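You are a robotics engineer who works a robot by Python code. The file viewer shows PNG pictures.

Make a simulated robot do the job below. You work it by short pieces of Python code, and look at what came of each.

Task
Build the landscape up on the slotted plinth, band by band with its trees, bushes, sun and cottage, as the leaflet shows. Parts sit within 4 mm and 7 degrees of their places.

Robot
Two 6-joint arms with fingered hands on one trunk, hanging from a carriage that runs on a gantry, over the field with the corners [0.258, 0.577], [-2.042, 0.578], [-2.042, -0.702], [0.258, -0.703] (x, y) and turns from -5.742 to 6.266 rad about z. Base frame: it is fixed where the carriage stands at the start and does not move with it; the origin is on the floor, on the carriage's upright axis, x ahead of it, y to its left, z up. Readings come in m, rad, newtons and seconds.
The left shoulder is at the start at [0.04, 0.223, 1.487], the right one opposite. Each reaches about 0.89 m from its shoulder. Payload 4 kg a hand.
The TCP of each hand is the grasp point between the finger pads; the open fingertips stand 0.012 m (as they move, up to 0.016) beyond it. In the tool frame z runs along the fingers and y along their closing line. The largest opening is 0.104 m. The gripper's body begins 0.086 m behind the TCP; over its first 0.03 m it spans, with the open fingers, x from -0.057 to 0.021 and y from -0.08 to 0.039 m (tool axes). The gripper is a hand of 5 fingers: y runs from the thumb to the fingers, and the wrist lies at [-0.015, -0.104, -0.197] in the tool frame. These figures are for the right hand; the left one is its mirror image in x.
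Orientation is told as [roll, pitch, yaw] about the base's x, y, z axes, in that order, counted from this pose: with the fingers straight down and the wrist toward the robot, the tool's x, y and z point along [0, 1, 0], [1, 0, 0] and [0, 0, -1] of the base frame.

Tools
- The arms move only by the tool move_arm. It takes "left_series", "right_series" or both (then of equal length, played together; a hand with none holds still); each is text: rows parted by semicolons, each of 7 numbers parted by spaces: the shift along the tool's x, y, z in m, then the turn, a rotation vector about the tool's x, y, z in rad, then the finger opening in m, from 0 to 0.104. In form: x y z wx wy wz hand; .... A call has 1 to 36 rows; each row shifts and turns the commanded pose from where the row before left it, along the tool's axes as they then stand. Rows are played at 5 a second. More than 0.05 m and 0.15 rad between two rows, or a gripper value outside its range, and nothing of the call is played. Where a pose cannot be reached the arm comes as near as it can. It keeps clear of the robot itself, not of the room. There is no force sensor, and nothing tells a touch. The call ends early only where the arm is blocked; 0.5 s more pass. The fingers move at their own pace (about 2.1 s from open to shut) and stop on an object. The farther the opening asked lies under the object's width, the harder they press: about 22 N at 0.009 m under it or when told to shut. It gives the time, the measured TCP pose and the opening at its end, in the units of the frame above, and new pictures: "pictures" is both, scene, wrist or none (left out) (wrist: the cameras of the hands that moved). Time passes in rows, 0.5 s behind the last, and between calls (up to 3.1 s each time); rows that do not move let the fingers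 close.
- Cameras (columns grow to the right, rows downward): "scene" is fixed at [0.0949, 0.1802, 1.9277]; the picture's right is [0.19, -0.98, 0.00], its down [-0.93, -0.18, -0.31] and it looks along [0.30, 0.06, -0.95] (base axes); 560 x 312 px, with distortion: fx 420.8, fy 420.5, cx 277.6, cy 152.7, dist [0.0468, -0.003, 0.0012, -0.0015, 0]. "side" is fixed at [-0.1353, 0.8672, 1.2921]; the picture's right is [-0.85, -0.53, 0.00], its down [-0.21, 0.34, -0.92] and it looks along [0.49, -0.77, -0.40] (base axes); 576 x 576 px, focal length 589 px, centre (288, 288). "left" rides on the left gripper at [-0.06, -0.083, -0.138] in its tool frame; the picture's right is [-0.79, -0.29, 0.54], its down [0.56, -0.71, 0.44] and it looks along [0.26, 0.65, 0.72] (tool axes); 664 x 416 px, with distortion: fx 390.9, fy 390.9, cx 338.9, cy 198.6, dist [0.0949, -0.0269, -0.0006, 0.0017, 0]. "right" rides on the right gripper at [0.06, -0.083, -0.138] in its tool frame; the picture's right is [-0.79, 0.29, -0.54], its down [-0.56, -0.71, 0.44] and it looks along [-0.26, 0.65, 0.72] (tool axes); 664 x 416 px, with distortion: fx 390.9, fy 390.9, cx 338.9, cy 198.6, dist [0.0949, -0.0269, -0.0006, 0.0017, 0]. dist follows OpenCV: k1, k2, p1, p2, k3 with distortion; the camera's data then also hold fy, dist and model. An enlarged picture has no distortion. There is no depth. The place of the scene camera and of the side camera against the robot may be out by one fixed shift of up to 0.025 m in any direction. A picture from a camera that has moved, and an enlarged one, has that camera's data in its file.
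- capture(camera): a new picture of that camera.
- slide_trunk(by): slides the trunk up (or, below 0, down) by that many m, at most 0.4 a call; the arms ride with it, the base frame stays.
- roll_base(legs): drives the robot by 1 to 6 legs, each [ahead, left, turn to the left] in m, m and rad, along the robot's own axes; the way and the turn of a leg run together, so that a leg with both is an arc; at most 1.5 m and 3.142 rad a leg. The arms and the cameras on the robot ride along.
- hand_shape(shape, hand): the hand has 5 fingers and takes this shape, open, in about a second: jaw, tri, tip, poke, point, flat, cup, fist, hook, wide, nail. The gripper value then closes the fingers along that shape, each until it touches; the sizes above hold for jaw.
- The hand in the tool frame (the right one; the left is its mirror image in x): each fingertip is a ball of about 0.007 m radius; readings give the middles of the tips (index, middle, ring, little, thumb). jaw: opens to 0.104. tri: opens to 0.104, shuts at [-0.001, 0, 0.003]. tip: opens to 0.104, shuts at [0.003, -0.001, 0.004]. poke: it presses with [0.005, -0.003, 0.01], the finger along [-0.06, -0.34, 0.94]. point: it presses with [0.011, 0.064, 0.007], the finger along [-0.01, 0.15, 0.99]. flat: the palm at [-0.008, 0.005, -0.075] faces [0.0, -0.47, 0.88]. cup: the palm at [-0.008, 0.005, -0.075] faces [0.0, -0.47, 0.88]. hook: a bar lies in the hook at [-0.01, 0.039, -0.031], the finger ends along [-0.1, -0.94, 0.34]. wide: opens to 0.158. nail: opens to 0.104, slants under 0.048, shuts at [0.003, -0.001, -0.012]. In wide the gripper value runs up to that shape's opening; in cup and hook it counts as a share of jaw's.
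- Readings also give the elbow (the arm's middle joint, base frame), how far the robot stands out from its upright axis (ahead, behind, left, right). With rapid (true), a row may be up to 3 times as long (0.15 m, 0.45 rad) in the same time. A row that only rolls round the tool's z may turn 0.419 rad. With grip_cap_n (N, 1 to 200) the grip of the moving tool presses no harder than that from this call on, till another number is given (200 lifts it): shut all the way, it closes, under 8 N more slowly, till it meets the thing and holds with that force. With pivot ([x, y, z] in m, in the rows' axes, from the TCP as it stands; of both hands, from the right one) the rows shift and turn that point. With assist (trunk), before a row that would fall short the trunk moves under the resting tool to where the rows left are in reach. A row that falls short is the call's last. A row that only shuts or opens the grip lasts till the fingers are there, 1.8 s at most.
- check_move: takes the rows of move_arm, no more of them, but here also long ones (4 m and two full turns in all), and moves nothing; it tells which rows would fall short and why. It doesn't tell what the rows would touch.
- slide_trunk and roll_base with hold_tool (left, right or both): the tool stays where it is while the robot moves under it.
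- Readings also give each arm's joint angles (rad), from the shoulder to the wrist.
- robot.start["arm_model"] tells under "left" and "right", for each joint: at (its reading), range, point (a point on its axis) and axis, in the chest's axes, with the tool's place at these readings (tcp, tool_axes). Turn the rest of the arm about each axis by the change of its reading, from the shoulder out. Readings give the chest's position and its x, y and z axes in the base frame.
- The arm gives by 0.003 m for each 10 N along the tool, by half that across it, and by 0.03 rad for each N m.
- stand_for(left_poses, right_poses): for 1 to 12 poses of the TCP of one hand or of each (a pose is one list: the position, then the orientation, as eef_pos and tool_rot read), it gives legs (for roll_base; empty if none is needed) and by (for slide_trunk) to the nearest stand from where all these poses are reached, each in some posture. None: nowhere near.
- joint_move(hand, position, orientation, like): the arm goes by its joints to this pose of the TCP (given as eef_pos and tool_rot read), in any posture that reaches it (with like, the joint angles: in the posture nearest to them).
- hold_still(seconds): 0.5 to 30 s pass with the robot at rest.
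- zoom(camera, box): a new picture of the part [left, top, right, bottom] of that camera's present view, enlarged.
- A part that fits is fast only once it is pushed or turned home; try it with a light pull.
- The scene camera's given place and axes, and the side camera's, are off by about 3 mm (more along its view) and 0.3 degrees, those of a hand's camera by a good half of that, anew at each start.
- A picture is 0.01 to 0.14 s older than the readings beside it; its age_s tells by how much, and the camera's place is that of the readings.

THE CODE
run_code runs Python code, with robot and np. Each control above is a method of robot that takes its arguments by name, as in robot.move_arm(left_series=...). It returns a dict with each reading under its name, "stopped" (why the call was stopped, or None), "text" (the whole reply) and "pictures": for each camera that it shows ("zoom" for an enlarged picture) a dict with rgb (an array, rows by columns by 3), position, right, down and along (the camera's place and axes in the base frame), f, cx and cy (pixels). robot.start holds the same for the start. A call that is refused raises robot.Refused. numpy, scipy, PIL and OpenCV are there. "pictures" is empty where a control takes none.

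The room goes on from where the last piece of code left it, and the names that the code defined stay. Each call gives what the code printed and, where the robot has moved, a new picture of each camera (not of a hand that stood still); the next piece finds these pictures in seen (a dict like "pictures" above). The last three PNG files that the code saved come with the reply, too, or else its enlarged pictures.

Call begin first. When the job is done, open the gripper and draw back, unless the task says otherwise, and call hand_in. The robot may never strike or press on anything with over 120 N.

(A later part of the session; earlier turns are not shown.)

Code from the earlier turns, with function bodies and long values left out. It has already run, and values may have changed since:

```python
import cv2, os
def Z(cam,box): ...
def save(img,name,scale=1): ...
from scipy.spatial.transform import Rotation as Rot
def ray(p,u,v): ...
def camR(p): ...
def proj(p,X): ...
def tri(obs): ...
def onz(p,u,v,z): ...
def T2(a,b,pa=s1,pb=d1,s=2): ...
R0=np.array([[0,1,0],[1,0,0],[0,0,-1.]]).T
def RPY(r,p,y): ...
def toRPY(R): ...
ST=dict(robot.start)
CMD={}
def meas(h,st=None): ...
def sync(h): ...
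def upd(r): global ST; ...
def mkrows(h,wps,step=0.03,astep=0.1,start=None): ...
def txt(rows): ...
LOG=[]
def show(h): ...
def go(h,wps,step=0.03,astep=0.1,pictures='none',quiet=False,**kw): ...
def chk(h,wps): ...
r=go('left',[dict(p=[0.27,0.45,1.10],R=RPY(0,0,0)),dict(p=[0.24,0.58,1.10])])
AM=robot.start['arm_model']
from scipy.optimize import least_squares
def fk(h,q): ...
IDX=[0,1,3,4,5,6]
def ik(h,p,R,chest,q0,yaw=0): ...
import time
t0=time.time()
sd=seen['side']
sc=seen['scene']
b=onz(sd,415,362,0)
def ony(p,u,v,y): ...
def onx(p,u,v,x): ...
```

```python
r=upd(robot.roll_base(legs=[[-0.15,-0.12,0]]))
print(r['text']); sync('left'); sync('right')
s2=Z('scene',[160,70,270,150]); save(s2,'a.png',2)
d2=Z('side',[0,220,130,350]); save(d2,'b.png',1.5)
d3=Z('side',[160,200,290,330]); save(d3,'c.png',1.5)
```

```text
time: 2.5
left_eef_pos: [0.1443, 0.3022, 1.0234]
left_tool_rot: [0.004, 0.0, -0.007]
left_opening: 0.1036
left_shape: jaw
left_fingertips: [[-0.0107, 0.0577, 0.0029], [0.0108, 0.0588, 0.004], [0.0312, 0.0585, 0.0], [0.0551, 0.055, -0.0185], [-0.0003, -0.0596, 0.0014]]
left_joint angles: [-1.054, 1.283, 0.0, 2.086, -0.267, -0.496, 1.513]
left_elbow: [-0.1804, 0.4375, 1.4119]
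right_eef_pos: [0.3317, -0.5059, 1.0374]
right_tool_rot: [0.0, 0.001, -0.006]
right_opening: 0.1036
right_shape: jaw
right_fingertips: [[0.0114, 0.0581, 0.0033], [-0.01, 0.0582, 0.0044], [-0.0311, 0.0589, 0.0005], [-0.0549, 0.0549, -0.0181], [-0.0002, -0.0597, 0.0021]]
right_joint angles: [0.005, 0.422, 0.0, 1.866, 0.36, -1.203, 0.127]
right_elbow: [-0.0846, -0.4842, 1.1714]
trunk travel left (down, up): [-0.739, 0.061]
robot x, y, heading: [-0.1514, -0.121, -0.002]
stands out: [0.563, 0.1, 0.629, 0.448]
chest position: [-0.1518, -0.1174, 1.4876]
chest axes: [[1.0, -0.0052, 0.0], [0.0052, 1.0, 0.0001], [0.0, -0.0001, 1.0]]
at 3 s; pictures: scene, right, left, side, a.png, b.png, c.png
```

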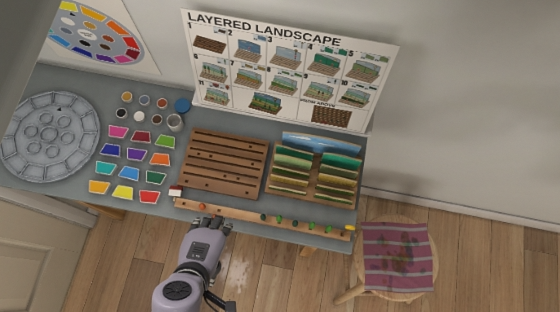

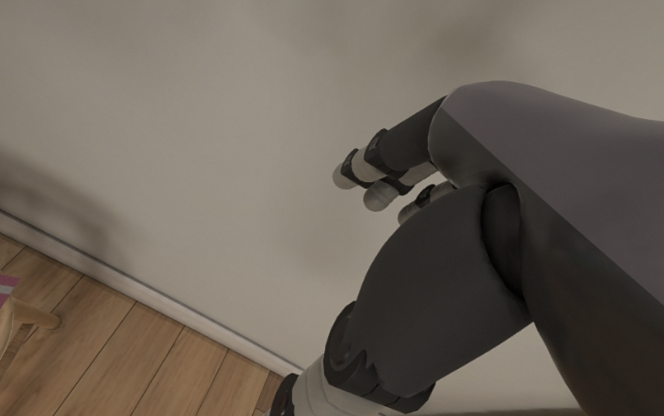

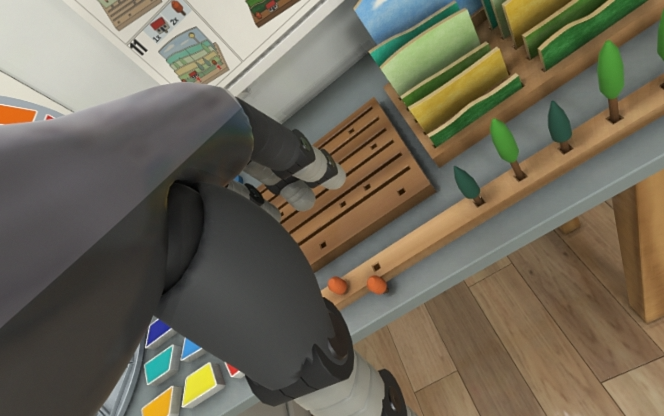

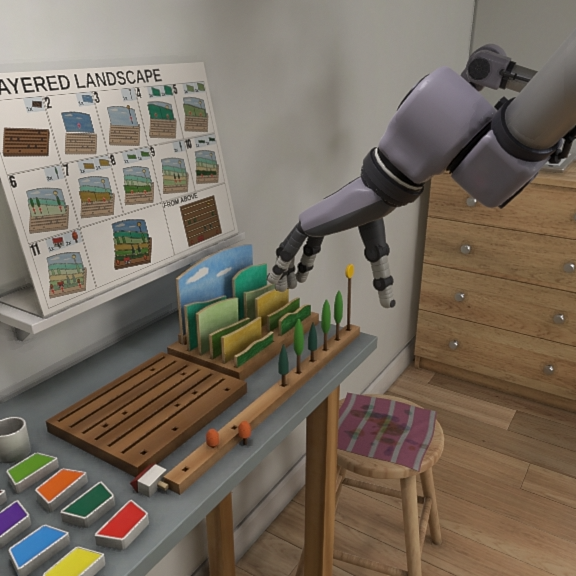

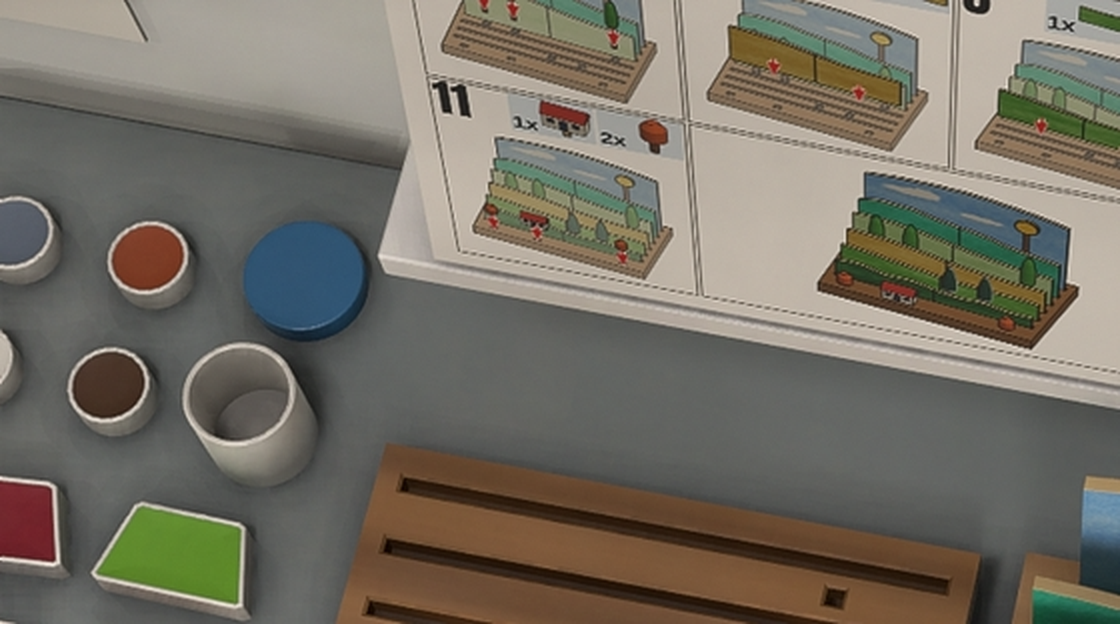

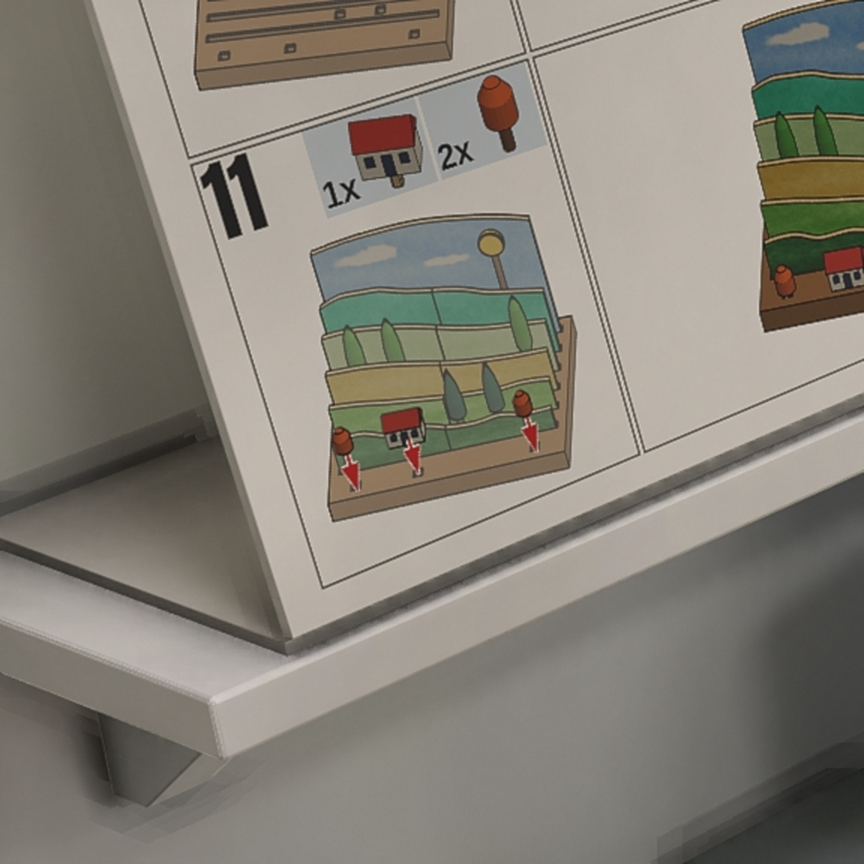

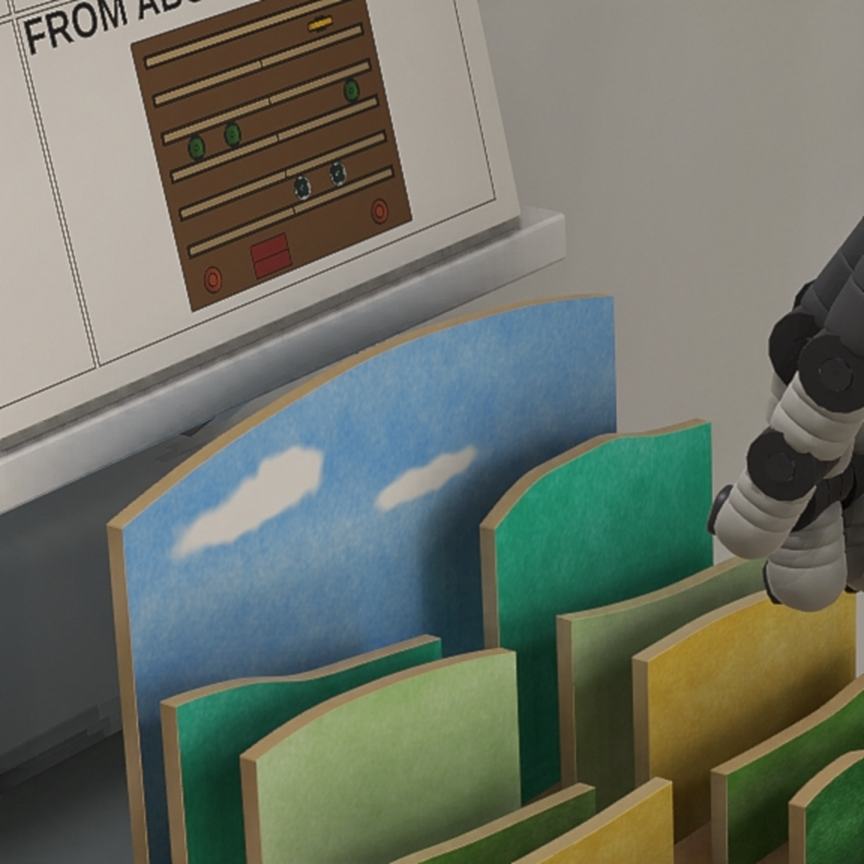

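```python
def mosaic(cam,box,mag=6):
    base=robot.start['pictures'][cam] if cam in('scene','side') else robot.capture(camera=cam)['pictures'][cam]
    H,W=base['rgb'].shape[:2]
    tw,th=W/mag,H/mag
    F=base['f']*mag
    cx=(base['cx']-box[0])*mag; cy=(base['cy']-box[1])*mag
    out=np.zeros((int((box[3]-box[1])*mag),int((box[2]-box[0])*mag),3),np.uint8)
    nx=int(np.ceil((box[2]-box[0])/(tw*0.92)));ny=int(np.ceil((box[3]-box[1])/(th*0.92)))
    for j in range(ny):
        for i in range(nx):
            x0=box[0]+(box[2]-box[0]-tw)*(i/(nx-1) if nx>1 else 0.5); y0=box[1]+(box[3]-box[1]-th)*(j/(ny-1) if ny>1 else 0.5)
            x0=min(max(x0,0),W-tw);y0=min(max(y0,0),H-th)
            z=Z(cam,[x0,y0,x0+tw,y0+th]); s=F/z['f']
            # pixel-centre at +0.5
            M=np.array([[s,0,cx-s*z['cx']+0.5*s-0.5],[0,s,cy-s*z['cy']+0.5*s-0.5]])
            w=cv2.warpAffine(z['rgb'],M,(out.shape[1],out.shape[0]),flags=cv2.INTER_CUBIC)
            m=cv2.warpAffine(np.ones(z['rgb'].shape[:2],np.uint8),M,(out.shape[1],out.shape[0]),flags=cv2.INTER_NEAREST)
            m=cv2.erode(m,np.ones((5,5),np.uint8))>0
            out[m]=w[m]
    return dict(rgb=out,position=z['position'],right=z['right'],down=z['down'],along=z['along'],f=F,cx=cx-0.5,cy=cy-0.5,cam=cam)
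t0=time.time()
MS=mosaic('side',[0,60,400,520]); MC=mosaic('scene',[160,0,400,262])
print(time.time()-t0)
import pickle; pickle.dump((MS,MC),open('mos0.pkl','wb'))
def crop(p,box,s=1,name=None,grid=0,marks=None):
    x0,y0,x1,y1=[int(round(b)) for b in box]
    M=np.array([[s,0,-x0*s],[0,s,-y0*s]],float)
    im=cv2.warpAffine(np.ascontiguousarray(p['rgb']),M,(int((x1-x0)*s),int((y1-y0)*s)),flags=cv2.INTER_CUBIC if s>=1 else cv2.INTER_AREA)
    q=dict(p);q['rgb']=im;q['f']=p['f']*s;q['cx']=(p['cx']-x0)*s;q['cy']=(p['cy']-y0)*s
    if 'fy' in p:q['fy']=p['fy']*s
    if name: save(im,name)
    return q
print(tri([(s2,381/2,257/2),(d2,212/1.5,699/1.5)]),tri([(s2,433/2,259/2),(d2,289/1.5,640/1.5)]))
crop(MS,[0,0,2400,2760],0.4,'a.png'); crop(MC,[0,0,1440,1572],0.7,'b.png');
```

```text
33.30258846282959
(array([0.4969, 0.4778, 0.9504]), [0.0006043691087712828, 0.0006043691087710813]) (array([0.4972, 0.4595, 0.9553]), [0.0007210176262725726, 0.0007210176262726777])
at 3 s; pictures: a.png, b.png
```

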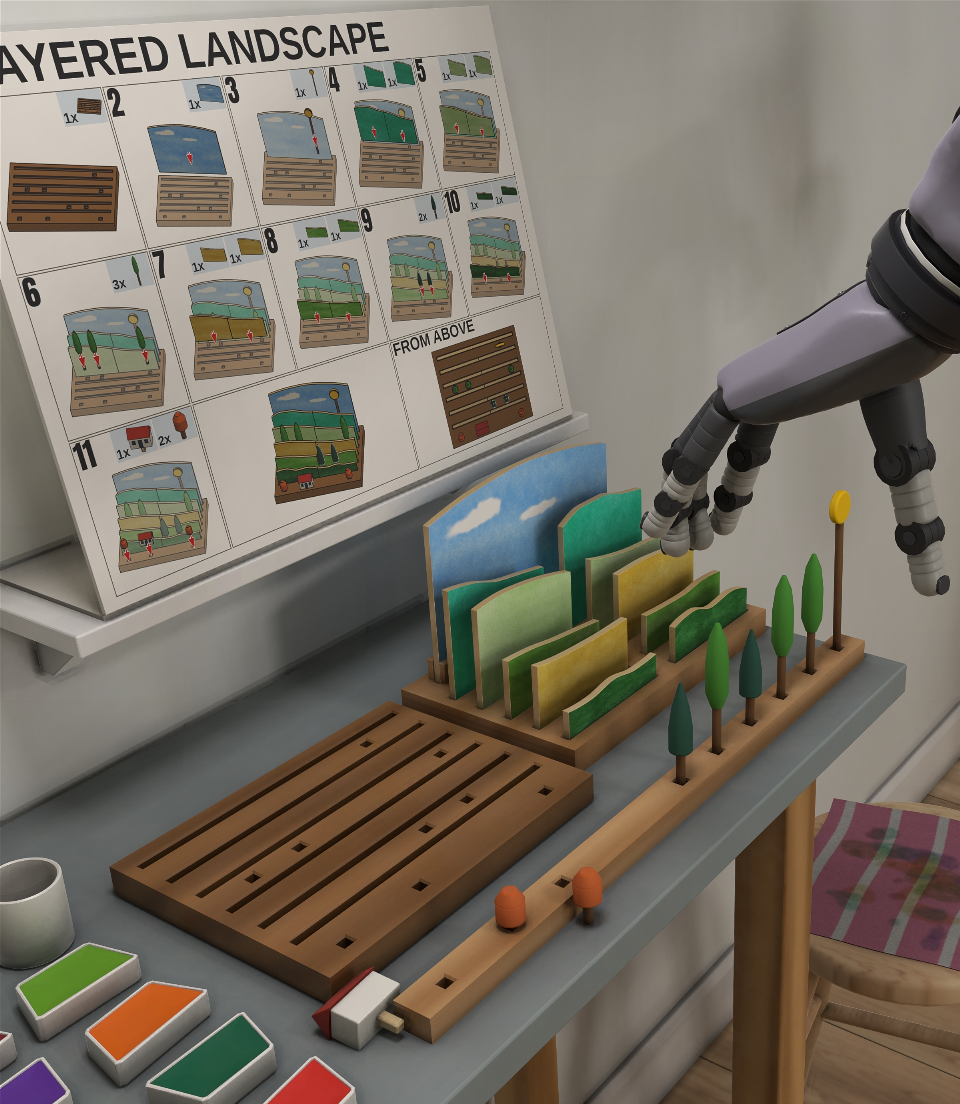

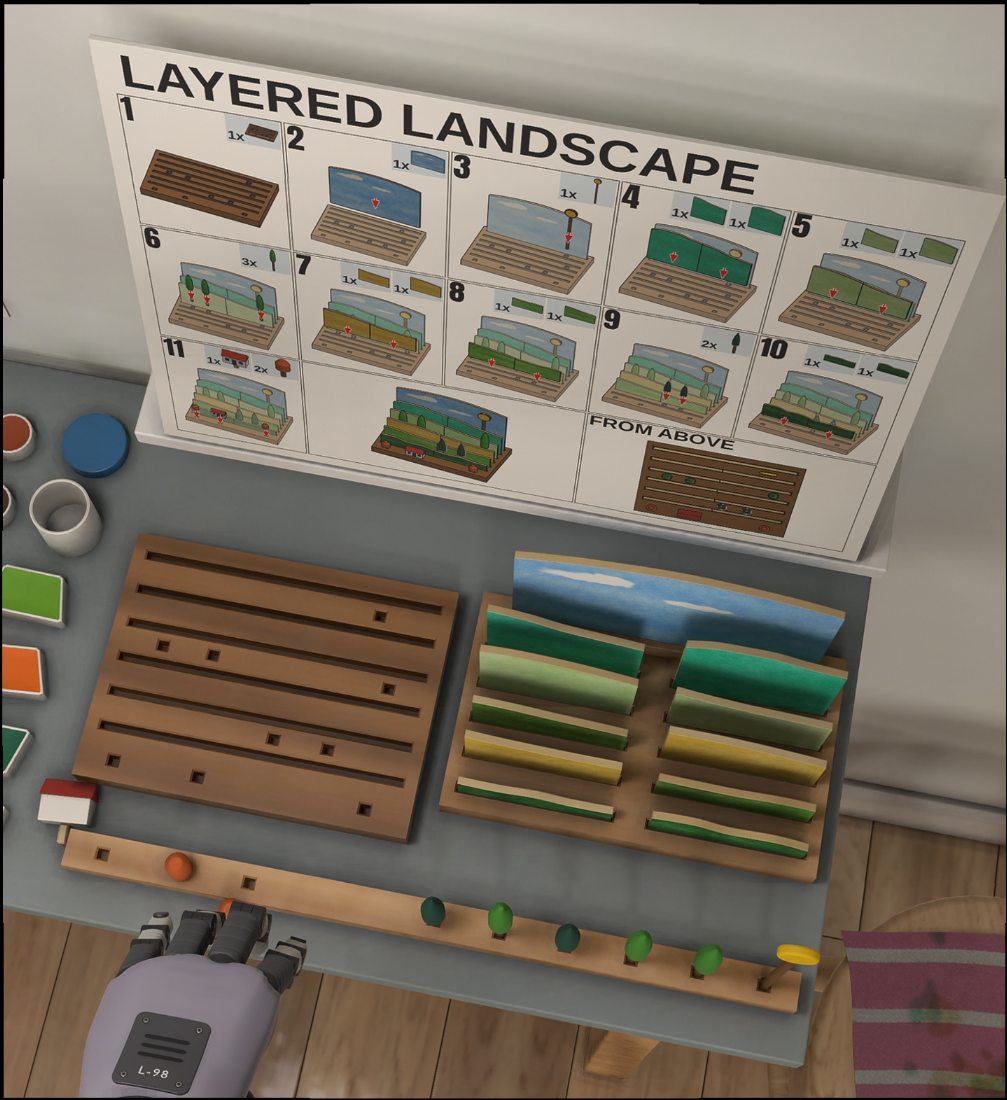

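```python
def ortho(p,O,U,V,w,h,res,name=None):
    # O top-left 3D point, U right, V down (unit), w,h in m, res m/px
    O,U,V=[np.array(a,float) for a in(O,U,V)]
    nx,ny=int(w/res),int(h/res)
    gx,gy=np.meshgrid(np.arange(nx)*res,np.arange(ny)*res)
    X=O+gx[...,None]*U+gy[...,None]*V
    uv=proj(p,X.reshape(-1,3)).reshape(ny,nx,2).astype(np.float32)
    im=cv2.remap(np.ascontiguousarray(p['rgb']),uv[...,0],uv[...,1],cv2.INTER_CUBIC)
    if name: save(im,name)
    return im
up=np.array([0.5574-0.4972,0,1.2459-0.9553]);up/=np.linalg.norm(up)
BLf=np.array([0.4972,0.4595,0.9553])
ortho(MS,BLf+up*0.265+[0,-0.24,0],[0,-1,0],-up,0.18,0.095,0.00014,'a.png')
ortho(MS,BLf+up*0.175+[0,-0.08,0],[0,-1,0],-up,0.34,0.095,0.00022,'b.png')
ortho(MS,BLf+up*0.09+[0,-0.0,0],[0,-1,0],-up,0.24,0.09,0.00016,'c.png');
```

```text
at 3 s; pictures: a.png, b.png, c.png
```

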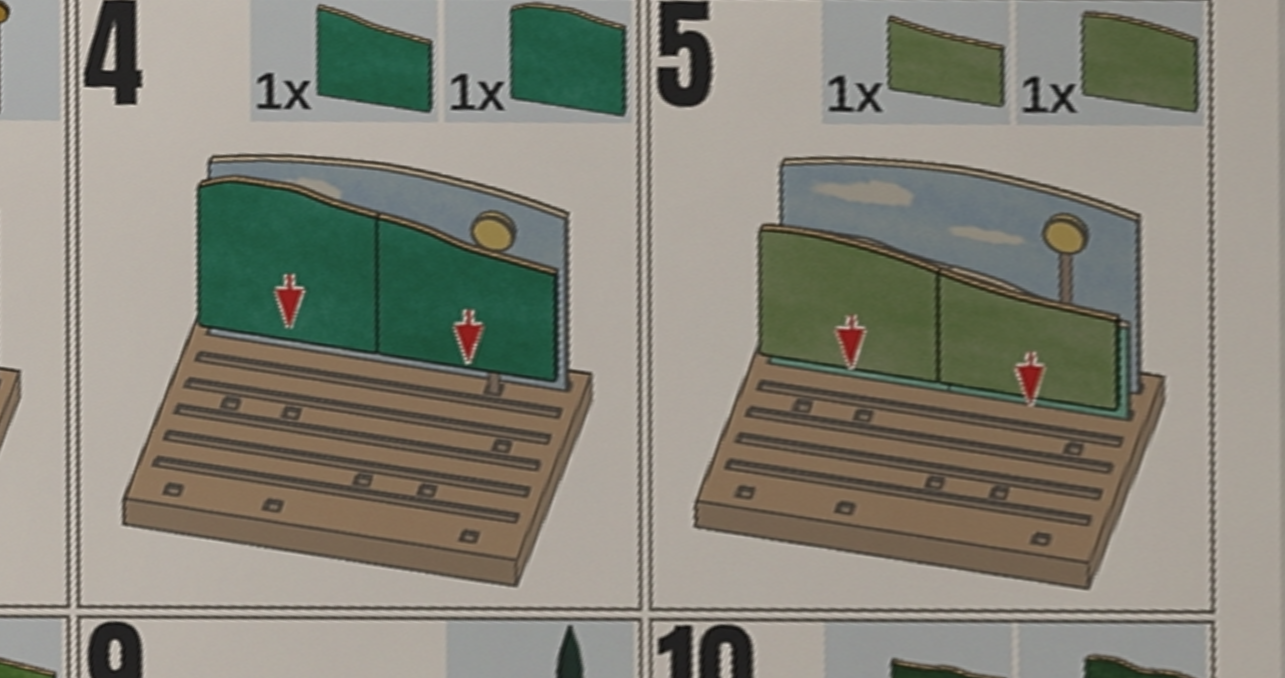

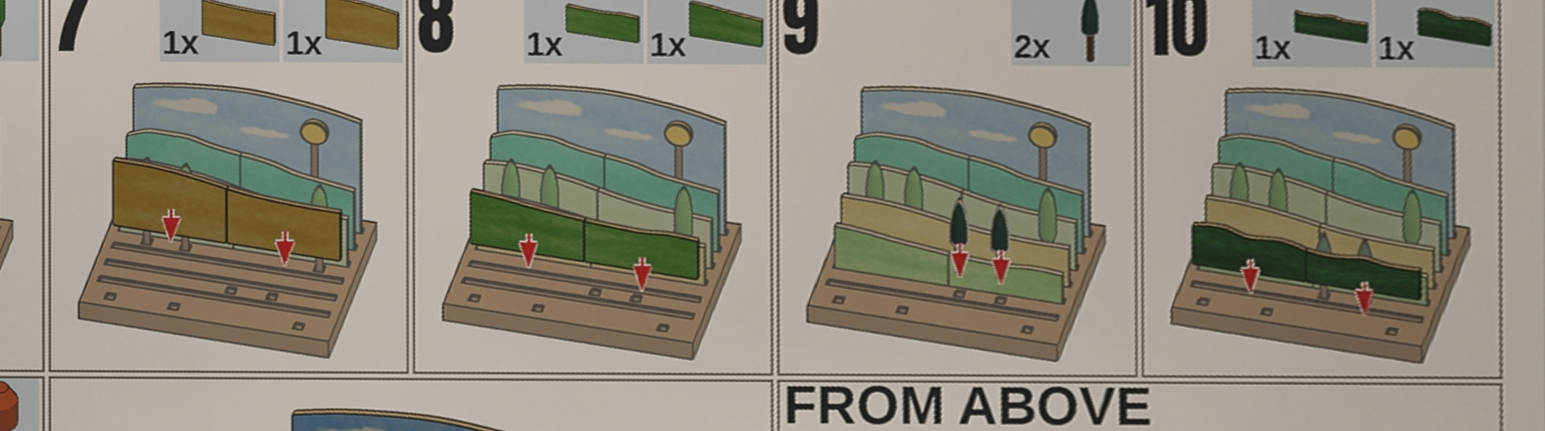

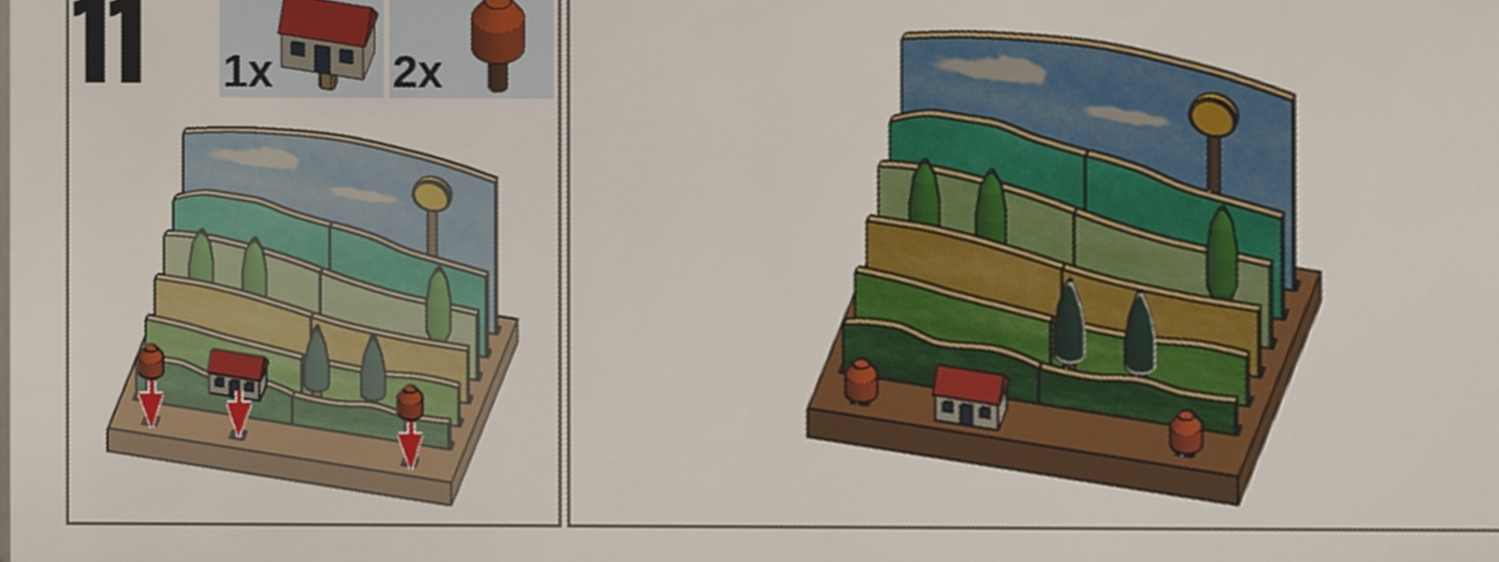

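```python
def go(h,wps,step=0.03,astep=0.1,pictures='none',quiet=False,check=True,**kw):
    if isinstance(wps,dict): wps=[wps]
    rows,end=mkrows(h,wps,step,astep)
    for i in range(0,len(rows),36):
        s=txt(rows[i:i+36])
        if check:
            c=robot.check_move(**{h+'_series':s})
            if 'short' in c['text'].split('fingertips at')[0] and 'would fall short' in c['text']:
                print(c['text'])
                if i>0: sync(h)
                raise RuntimeError('would fall short')
        r=upd(robot.move_arm(**{h+'_series':s},pictures=pictures,**kw))
        if r['stopped'] or 'out of reach' in r['text']:
            print('STOPPED',r['stopped']); print(r['text']); CMD[h]['o']=end['o']; sync(h); raise RuntimeError('stopped')
    CMD[h]=end
    LOG.append((h,ST['time'],end['p'].copy(),end['R'].copy(),*meas(h)))
    if not quiet: show(h)
    return r
r=go('left',[dict(p=[0.26,0.33,1.02],R=RPY(0,0,0)),dict(p=[0.33,0.42,0.99])])
print(ST['left_joint angles'])
r=go('left',[dict(o=0.005,n=2)])
print(r['text'])
```

```text
left t=5.5 pos [0.3291 0.4174 0.9898] rpy [-0.002  0.003  0.002] open 0.1036 | meas-cmd mm [-0.9 -2.6 -0.2] mrad [-2.  3.  2.]
[0.016, 0.728, 0.0, 1.48, 0.771, -0.876, -0.068]
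left t=8.1 pos [0.329  0.4173 0.9898] rpy [-0.002  0.004  0.002] open 0.0055 | meas-cmd mm [-1.  -2.7 -0.2] mrad [-2.  4.  2.]
time: 8.1
left_eef_pos: [0.329, 0.4173, 0.9898]
left_tool_rot: [-0.002, 0.004, 0.002]
left_opening: 0.0055
left_shape: jaw
left_fingertips: [[-0.0058, 0.0073, 0.0038], [0.0094, 0.0076, 0.0029], [0.0272, 0.0097, 0.0015], [0.0448, 0.0112, -0.0118], [-0.0001, -0.0062, 0.0009]]
left_joint angles: [0.016, 0.726, 0.0, 1.48, 0.77, -0.876, -0.068]
left_elbow: [-0.0773, 0.3339, 1.2277]
right_eef_pos: [0.3314, -0.5054, 1.0361]
right_tool_rot: [0.0, 0.001, -0.006]
right_opening: 0.1036
right_shape: jaw
right_fingertips: [[0.0114, 0.0581, 0.0033], [-0.01, 0.0582, 0.0044], [-0.0311, 0.0589, 0.0005], [-0.0549, 0.0549, -0.0181], [-0.0002, -0.0597, 0.0021]]
right_joint angles: [0.005, 0.422, 0.0, 1.868, 0.36, -1.204, 0.129]
right_elbow: [-0.0815, -0.4833, 1.1728]
left joints allow a turn about the tool's z of: [1.222, -2.618]
trunk travel left (down, up): [-0.739, 0.061]
robot x, y, heading: [-0.1519, -0.1213, -0.002]
stands out: [0.562, 0.094, 0.6, 0.448]
chest position: [-0.1523, -0.1177, 1.4871]
chest axes: [[1.0, -0.0052, 0.0], [0.0052, 1.0, 0.0], [0.0, 0.0, 1.0]]
at 8 s; pictures: scene, left, side
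```

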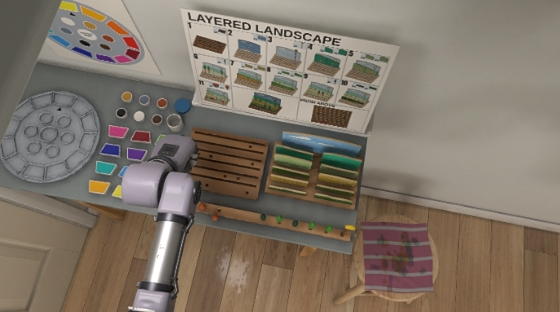

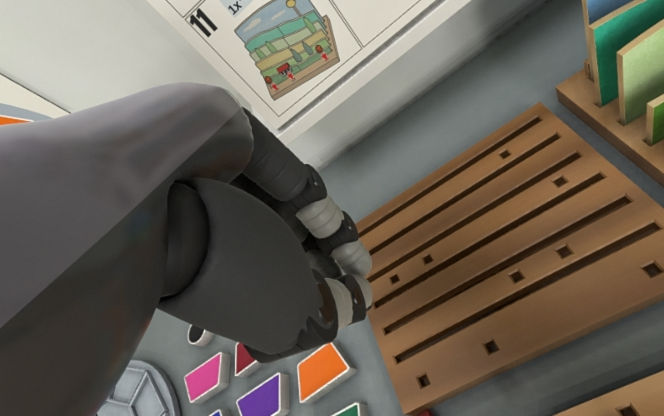

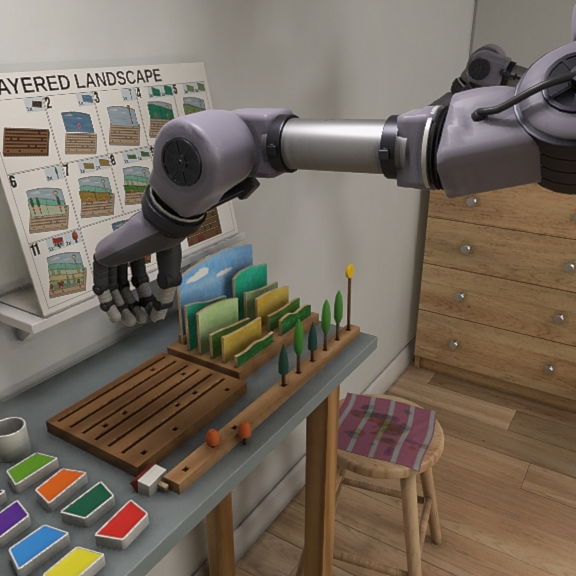

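```python
def look(cam,X,half,name=None,s=1):
    base=robot.start['pictures'][cam] if cam in('scene','side') else robot.capture(camera=cam)['pictures'][cam]
    H,W=base['rgb'].shape[:2]
    u,v=proj(base,np.array(X)-(SH.get(cam,0)))[0]
    hw=half; hh=half*H/W
    u=min(max(u,hw),W-hw); v=min(max(v,hh),H-hh)
    z=dict(Z(cam,[u-hw,v-hh,u+hw,v+hh])); z['cx']-=0.5; z['cy']-=0.5; z['cam']=cam
    if name: save(z,name,s)
    return z
SH={}
r=go('left',[dict(p=[0.31,0.43,1.0],R=RPY(0.42,0,0.80),o=0.012)])
HP={}
for sh in('jaw','tri','tip','nail'):
    upd(robot.hand_shape(shape=sh,hand='left')); CMD['left']['o']=ST['left_opening']
    go('left',[dict(o=0.012,n=2)])
    p,R=meas('left')
    z=look('side',p-R[:,2]*0.03,60); HP[sh]=(z,p,R,np.array(ST['left_fingertips']))
    print(sh,ST['left_fingertips'])
def tile(ims,name,cols=2,s=1):
    ims=[i['rgb'] if isinstance(i,dict) else i for i in ims]
    h=max(i.shape[0] for i in ims);w=max(i.shape[1] for i in ims)
    rows=(len(ims)+cols-1)//cols
    out=np.zeros((rows*h,cols*w,3),np.uint8)
    for k,i in enumerate(ims): out[(k//cols)*h:(k//cols)*h+i.shape[0],(k%cols)*w:(k%cols)*w+i.shape[1]]=i
    save(out,name,s)
ims=[]
for sh,(z,p,R,ft) in HP.items():
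    im=z['rgb'].copy()
    for u,v in proj(z,p+ft@R.T): cv2.circle(im,(int(u),int(v)),3,(255,0,0),-1)
    ims.append(im)
tile(ims,'a.png')
```

```text
left t=10.4 pos [0.3093 0.4297 1.0004] rpy [ 0.416 -0.001  0.799] open 0.01 | meas-cmd mm [-0.7 -0.3  0.4] mrad [-2.1 -3.6 -1. ]
left t=15.0 pos [0.3095 0.43   1.0005] rpy [0.421 0.    0.797] open 0.0136 | meas-cmd mm [-0.5  0.   0.5] mrad [ 0.7  0.7 -3. ]
jaw [[-0.008, 0.0135, 0.004], [0.0103, 0.0139, 0.0032], [0.0268, 0.0135, 0.0003], [0.0464, 0.0153, -0.0118], [-0.0002, -0.014, 0.0019]]
left t=18.1 pos [0.3095 0.43   1.0005] rpy [0.421 0.    0.797] open 0.0119 | meas-cmd mm [-0.5  0.   0.5] mrad [ 0.7  0.7 -3. ]
tri [[-0.0079, 0.0134, 0.0036], [0.01, 0.0131, 0.0042], [0.0261, -0.0085, -0.0549], [0.0414, -0.0098, -0.0625], [0.0002, -0.0137, 0.0028]]
left t=21.7 pos [0.3095 0.43   1.0005] rpy [0.421 0.    0.797] open 0.0104 | meas-cmd mm [-0.5  0.   0.5] mrad [ 0.7  0.7 -3. ]
tip [[-0.0065, 0.0129, 0.0043], [0.01, -0.0031, -0.0473], [0.0263, -0.0065, -0.0555], [0.0414, -0.0098, -0.0625], [-0.0003, -0.0137, 0.0031]]
left t=25.8 pos [0.3095 0.43   1.0005] rpy [0.421 0.    0.797] open 0.0121 | meas-cmd mm [-0.5  0.   0.5] mrad [ 0.7  0.7 -3. ]
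nail [[-0.0075, 0.0111, -0.0136], [0.01, -0.0031, -0.0473], [0.0265, -0.008, -0.0561], [0.0414, -0.0098, -0.0625], [-0.0013, -0.0129, -0.0141]]
at 26 s; pictures: scene, left, side, a.png
```

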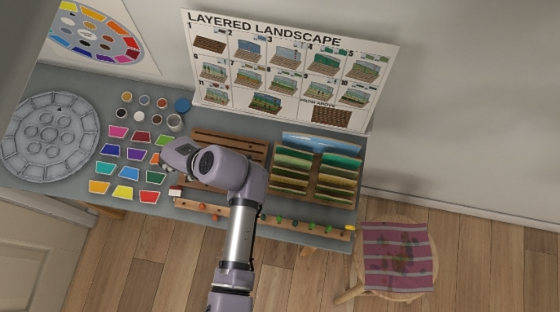

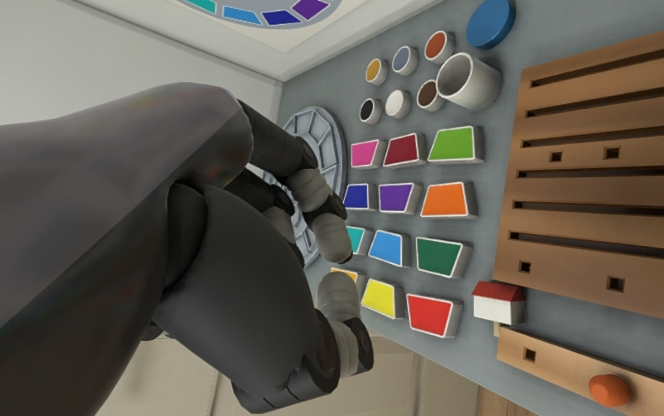

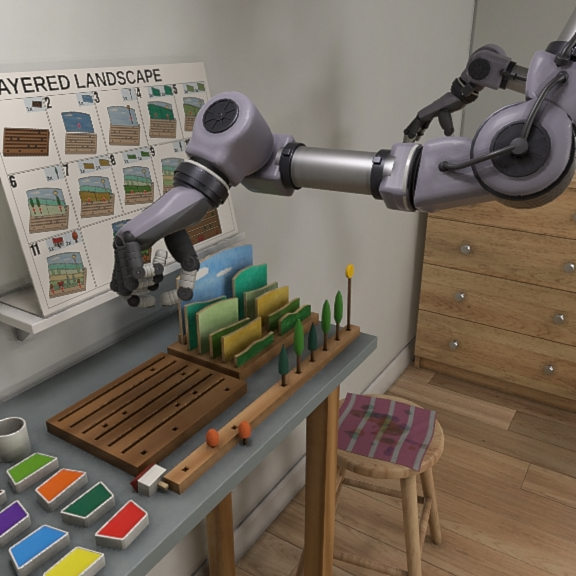

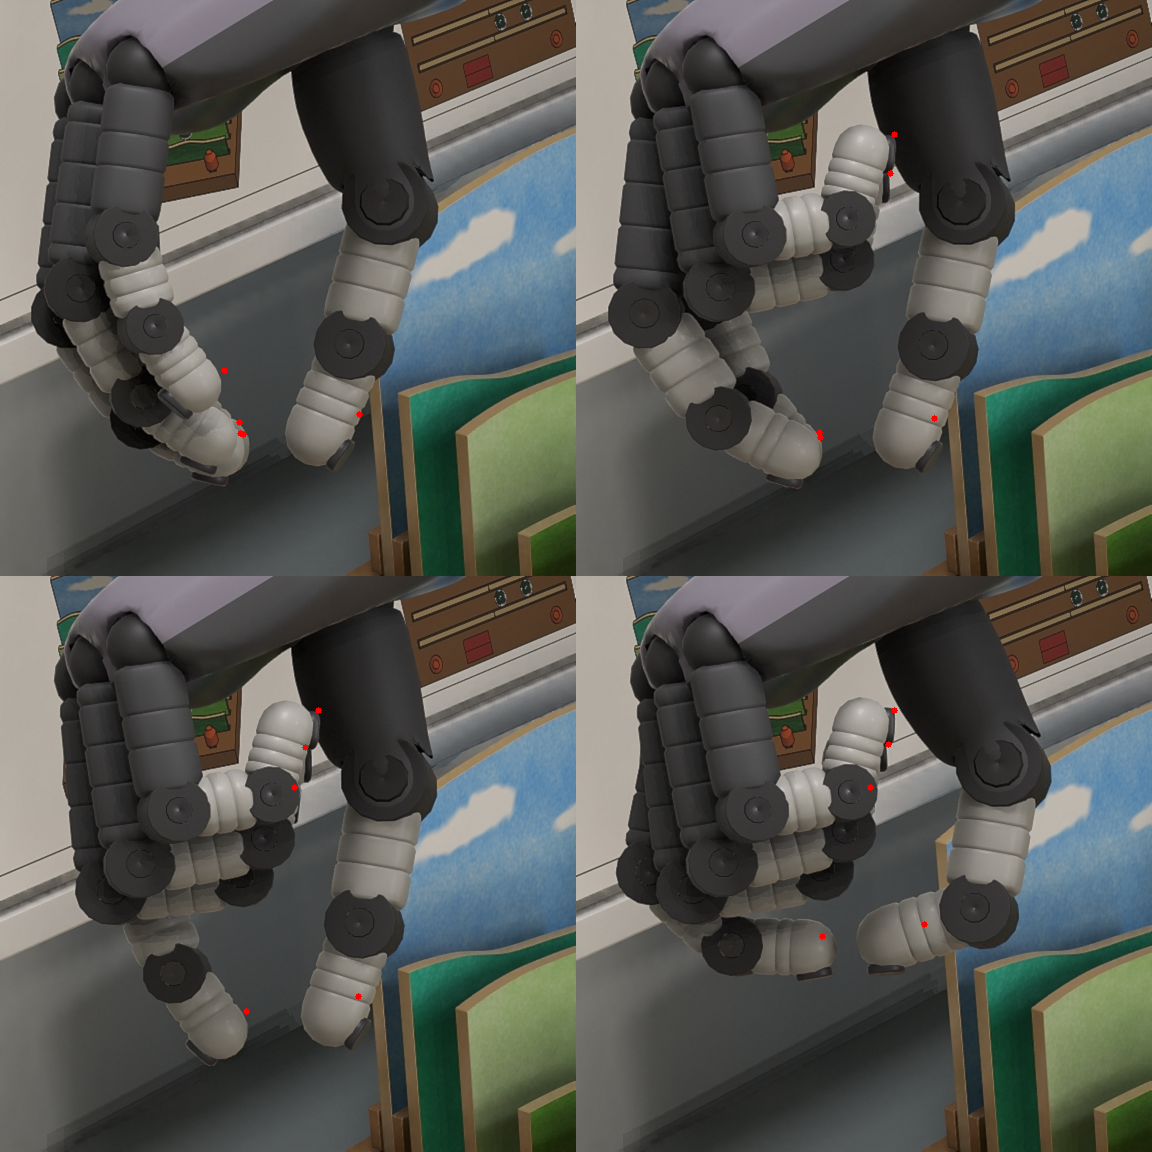

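```python
upd(robot.hand_shape(shape='tip',hand='left')); CMD['left']['o']=ST['left_opening']
go('left',[dict(o=0.012,n=2)])
CAL=[]
def calshot():
    r=robot.capture(camera='left'); pic=dict(r['pictures']['left'])
    p,R=meas('left')
    z=look('side',p-R[:,2]*0.015,48)
    CAL.append(dict(pic=pic,p=p,R=R,cp=CMD['left']['p'].copy(),cR=CMD['left']['R'].copy(),side=z,ft=np.array(ST['left_fingertips']),q=ST['left_joint angles'],chest=ST['chest position']))
poses=[([0.33,0.45,0.97],(0,0,0.6)),([0.36,0.44,0.92],(0,0,0)),([0.37,0.40,0.90],(0,0,0.3)),([0.36,0.47,0.93],(0,-0.35,0)),([0.36,0.45,0.95],(-0.3,0,0)),([0.36,0.40,0.97],(0.3,-0.2,0.2)),([0.36,0.47,0.98],(0,0.15,-0.3)),([0.33,0.30,1.02],(0,-0.3,0.1)),([0.33,0.22,1.01],(0,0,0))]
for P,rp in poses:
    go('left',dict(p=P,R=RPY(*rp))); calshot()
tile([c['pic'] for c in CAL],'a.png',3,0.75)
```

```text
left t=29.5 pos [0.3095 0.43   1.0005] rpy [0.421 0.    0.797] open 0.0102 | meas-cmd mm [-0.5  0.   0.5] mrad [ 0.7  0.7 -3. ]
left t=31.0 pos [0.3303 0.4531 0.97  ] rpy [ 0.001 -0.002  0.604] open 0.011 | meas-cmd mm [0.3 3.1 0. ] mrad [ 2.  -1.1  4. ]
left t=32.6 pos [0.3628 0.4429 0.9202] rpy [ 0.     0.    -0.001] open 0.011 | meas-cmd mm [2.8 2.9 0.2] mrad [-0.  0. -1.]
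left t=33.6 pos [0.3715 0.4    0.9005] rpy [-0.005 -0.006  0.299] open 0.011 | meas-cmd mm [1.5 0.  0.5] mrad [-3.  -7.2 -1. ]
left t=35.0 pos [0.3601 0.4716 0.9316] rpy [-0.001 -0.346  0.003] open 0.011 | meas-cmd mm [0.1 1.6 1.6] mrad [-0.9  4.   2.7]
left t=36.5 pos [0.3603 0.4506 0.9499] rpy [-0.303 -0.001 -0.001] open 0.011 | meas-cmd mm [ 0.3  0.6 -0.1] mrad [-3. -1. -1.]
left t=38.3 pos [0.3611 0.4008 0.9699] rpy [ 0.3   -0.202  0.205] open 0.011 | meas-cmd mm [ 1.1  0.8 -0.1] mrad [ 0.4 -2.   5. ]
left t=40.1 pos [0.3597 0.4702 0.9793] rpy [-0.004  0.146 -0.299] open 0.011 | meas-cmd mm [-0.3  0.2 -0.7] mrad [-5.  -2.7  1.6]
left t=42.4 pos [0.3316 0.2996 1.0223] rpy [ 0.002 -0.297  0.103] open 0.011 | meas-cmd mm [ 1.6 -0.4  2.3] mrad [1.6 3.2 3.6]
left t=43.7 pos [0.3306 0.2208 1.0093] rpy [-0.003 -0.002  0.001] open 0.011 | meas-cmd mm [ 0.6  0.8 -0.7] mrad [-3. -2.  1.]
at 44 s; pictures: scene, left, side, a.png
```

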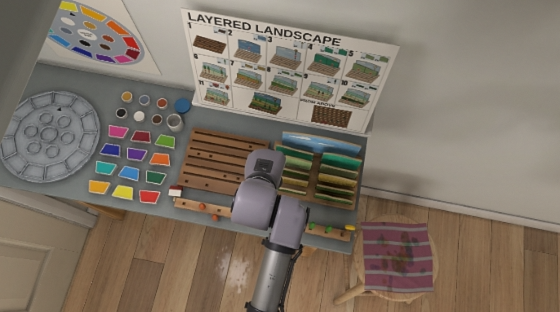

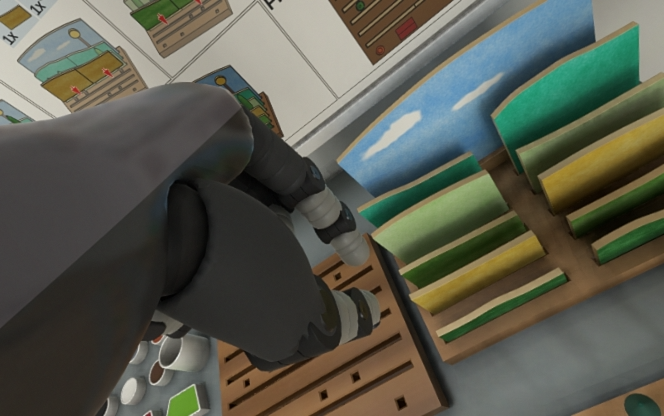

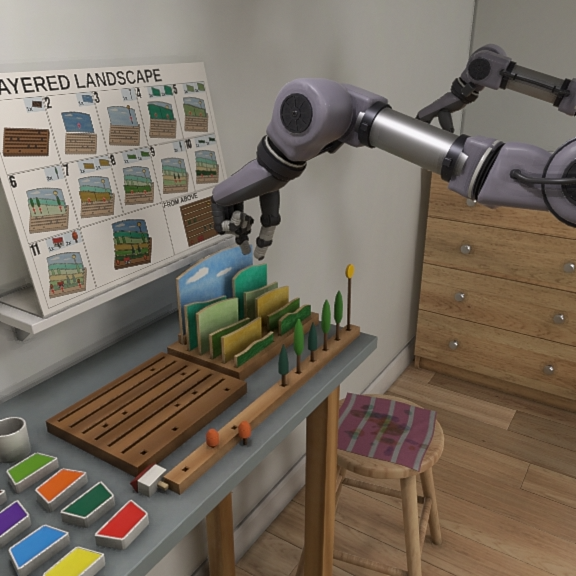

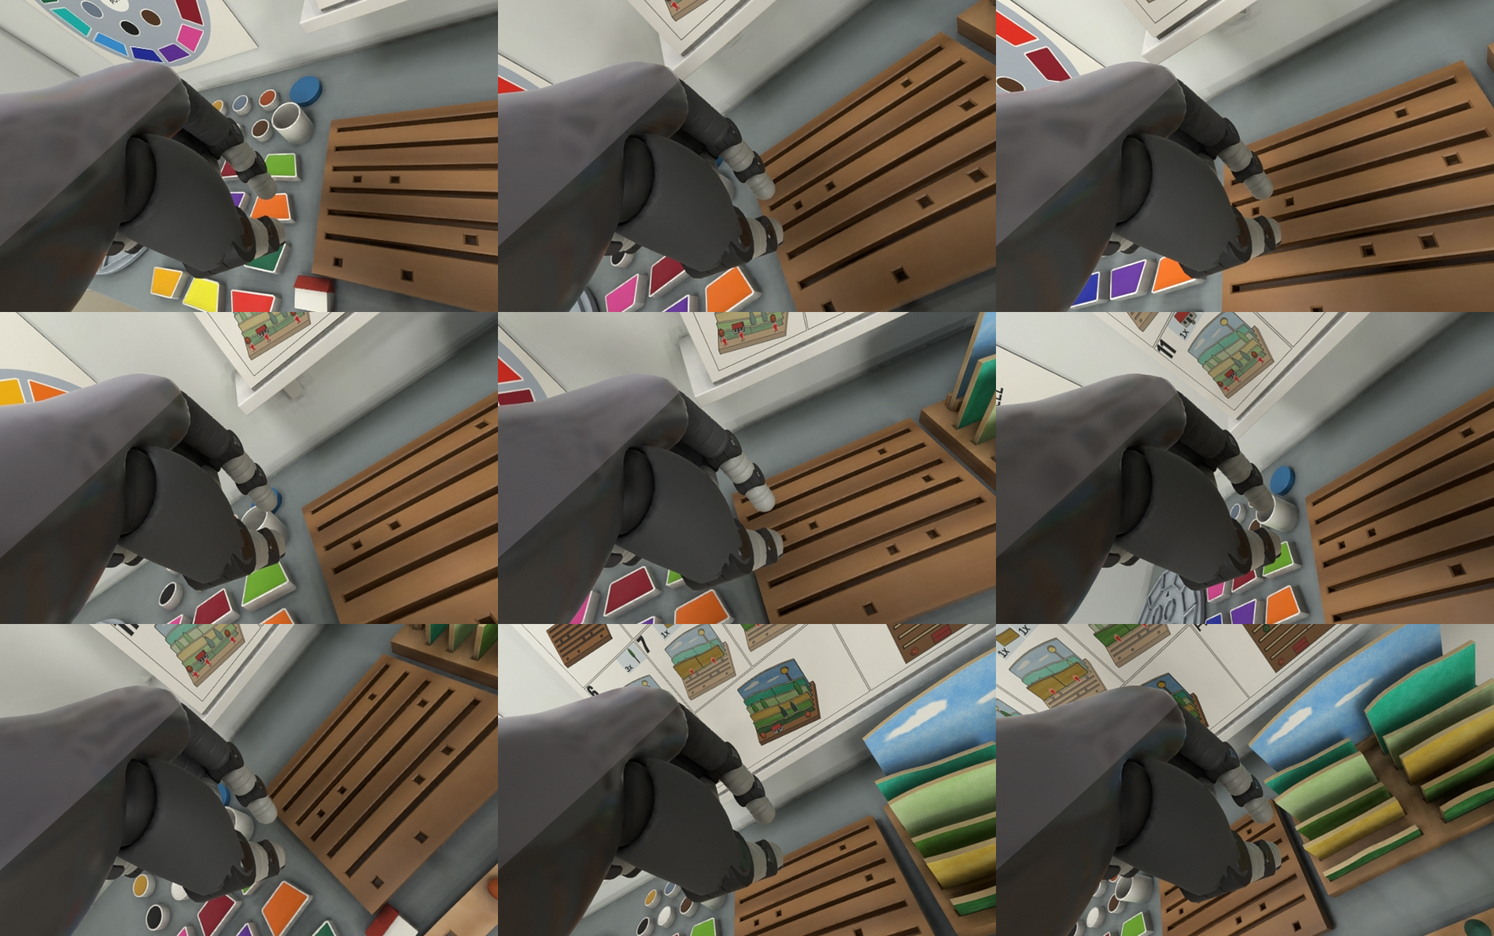

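```python
def top(p,x1,y1,w,h,z,res,name=None):
    # top-down view: image right = -y, image down = -x ; top-left = (x1,y1)
    return ortho(p,[x1,y1,z],[0,-1,0],[-1,0,0],w,h,res,name)
top(MC,0.49,0.51,0.25,0.195,0.8215,0.0002,'a.png')
top(MS,0.49,0.51,0.25,0.195,0.8215,0.0002,'b.png')
top(CAL[4]['pic'],0.49,0.51,0.25,0.195,0.8215,0.0002,'c.png');
```

```text
at 44 s; pictures: a.png, b.png, c.png
```

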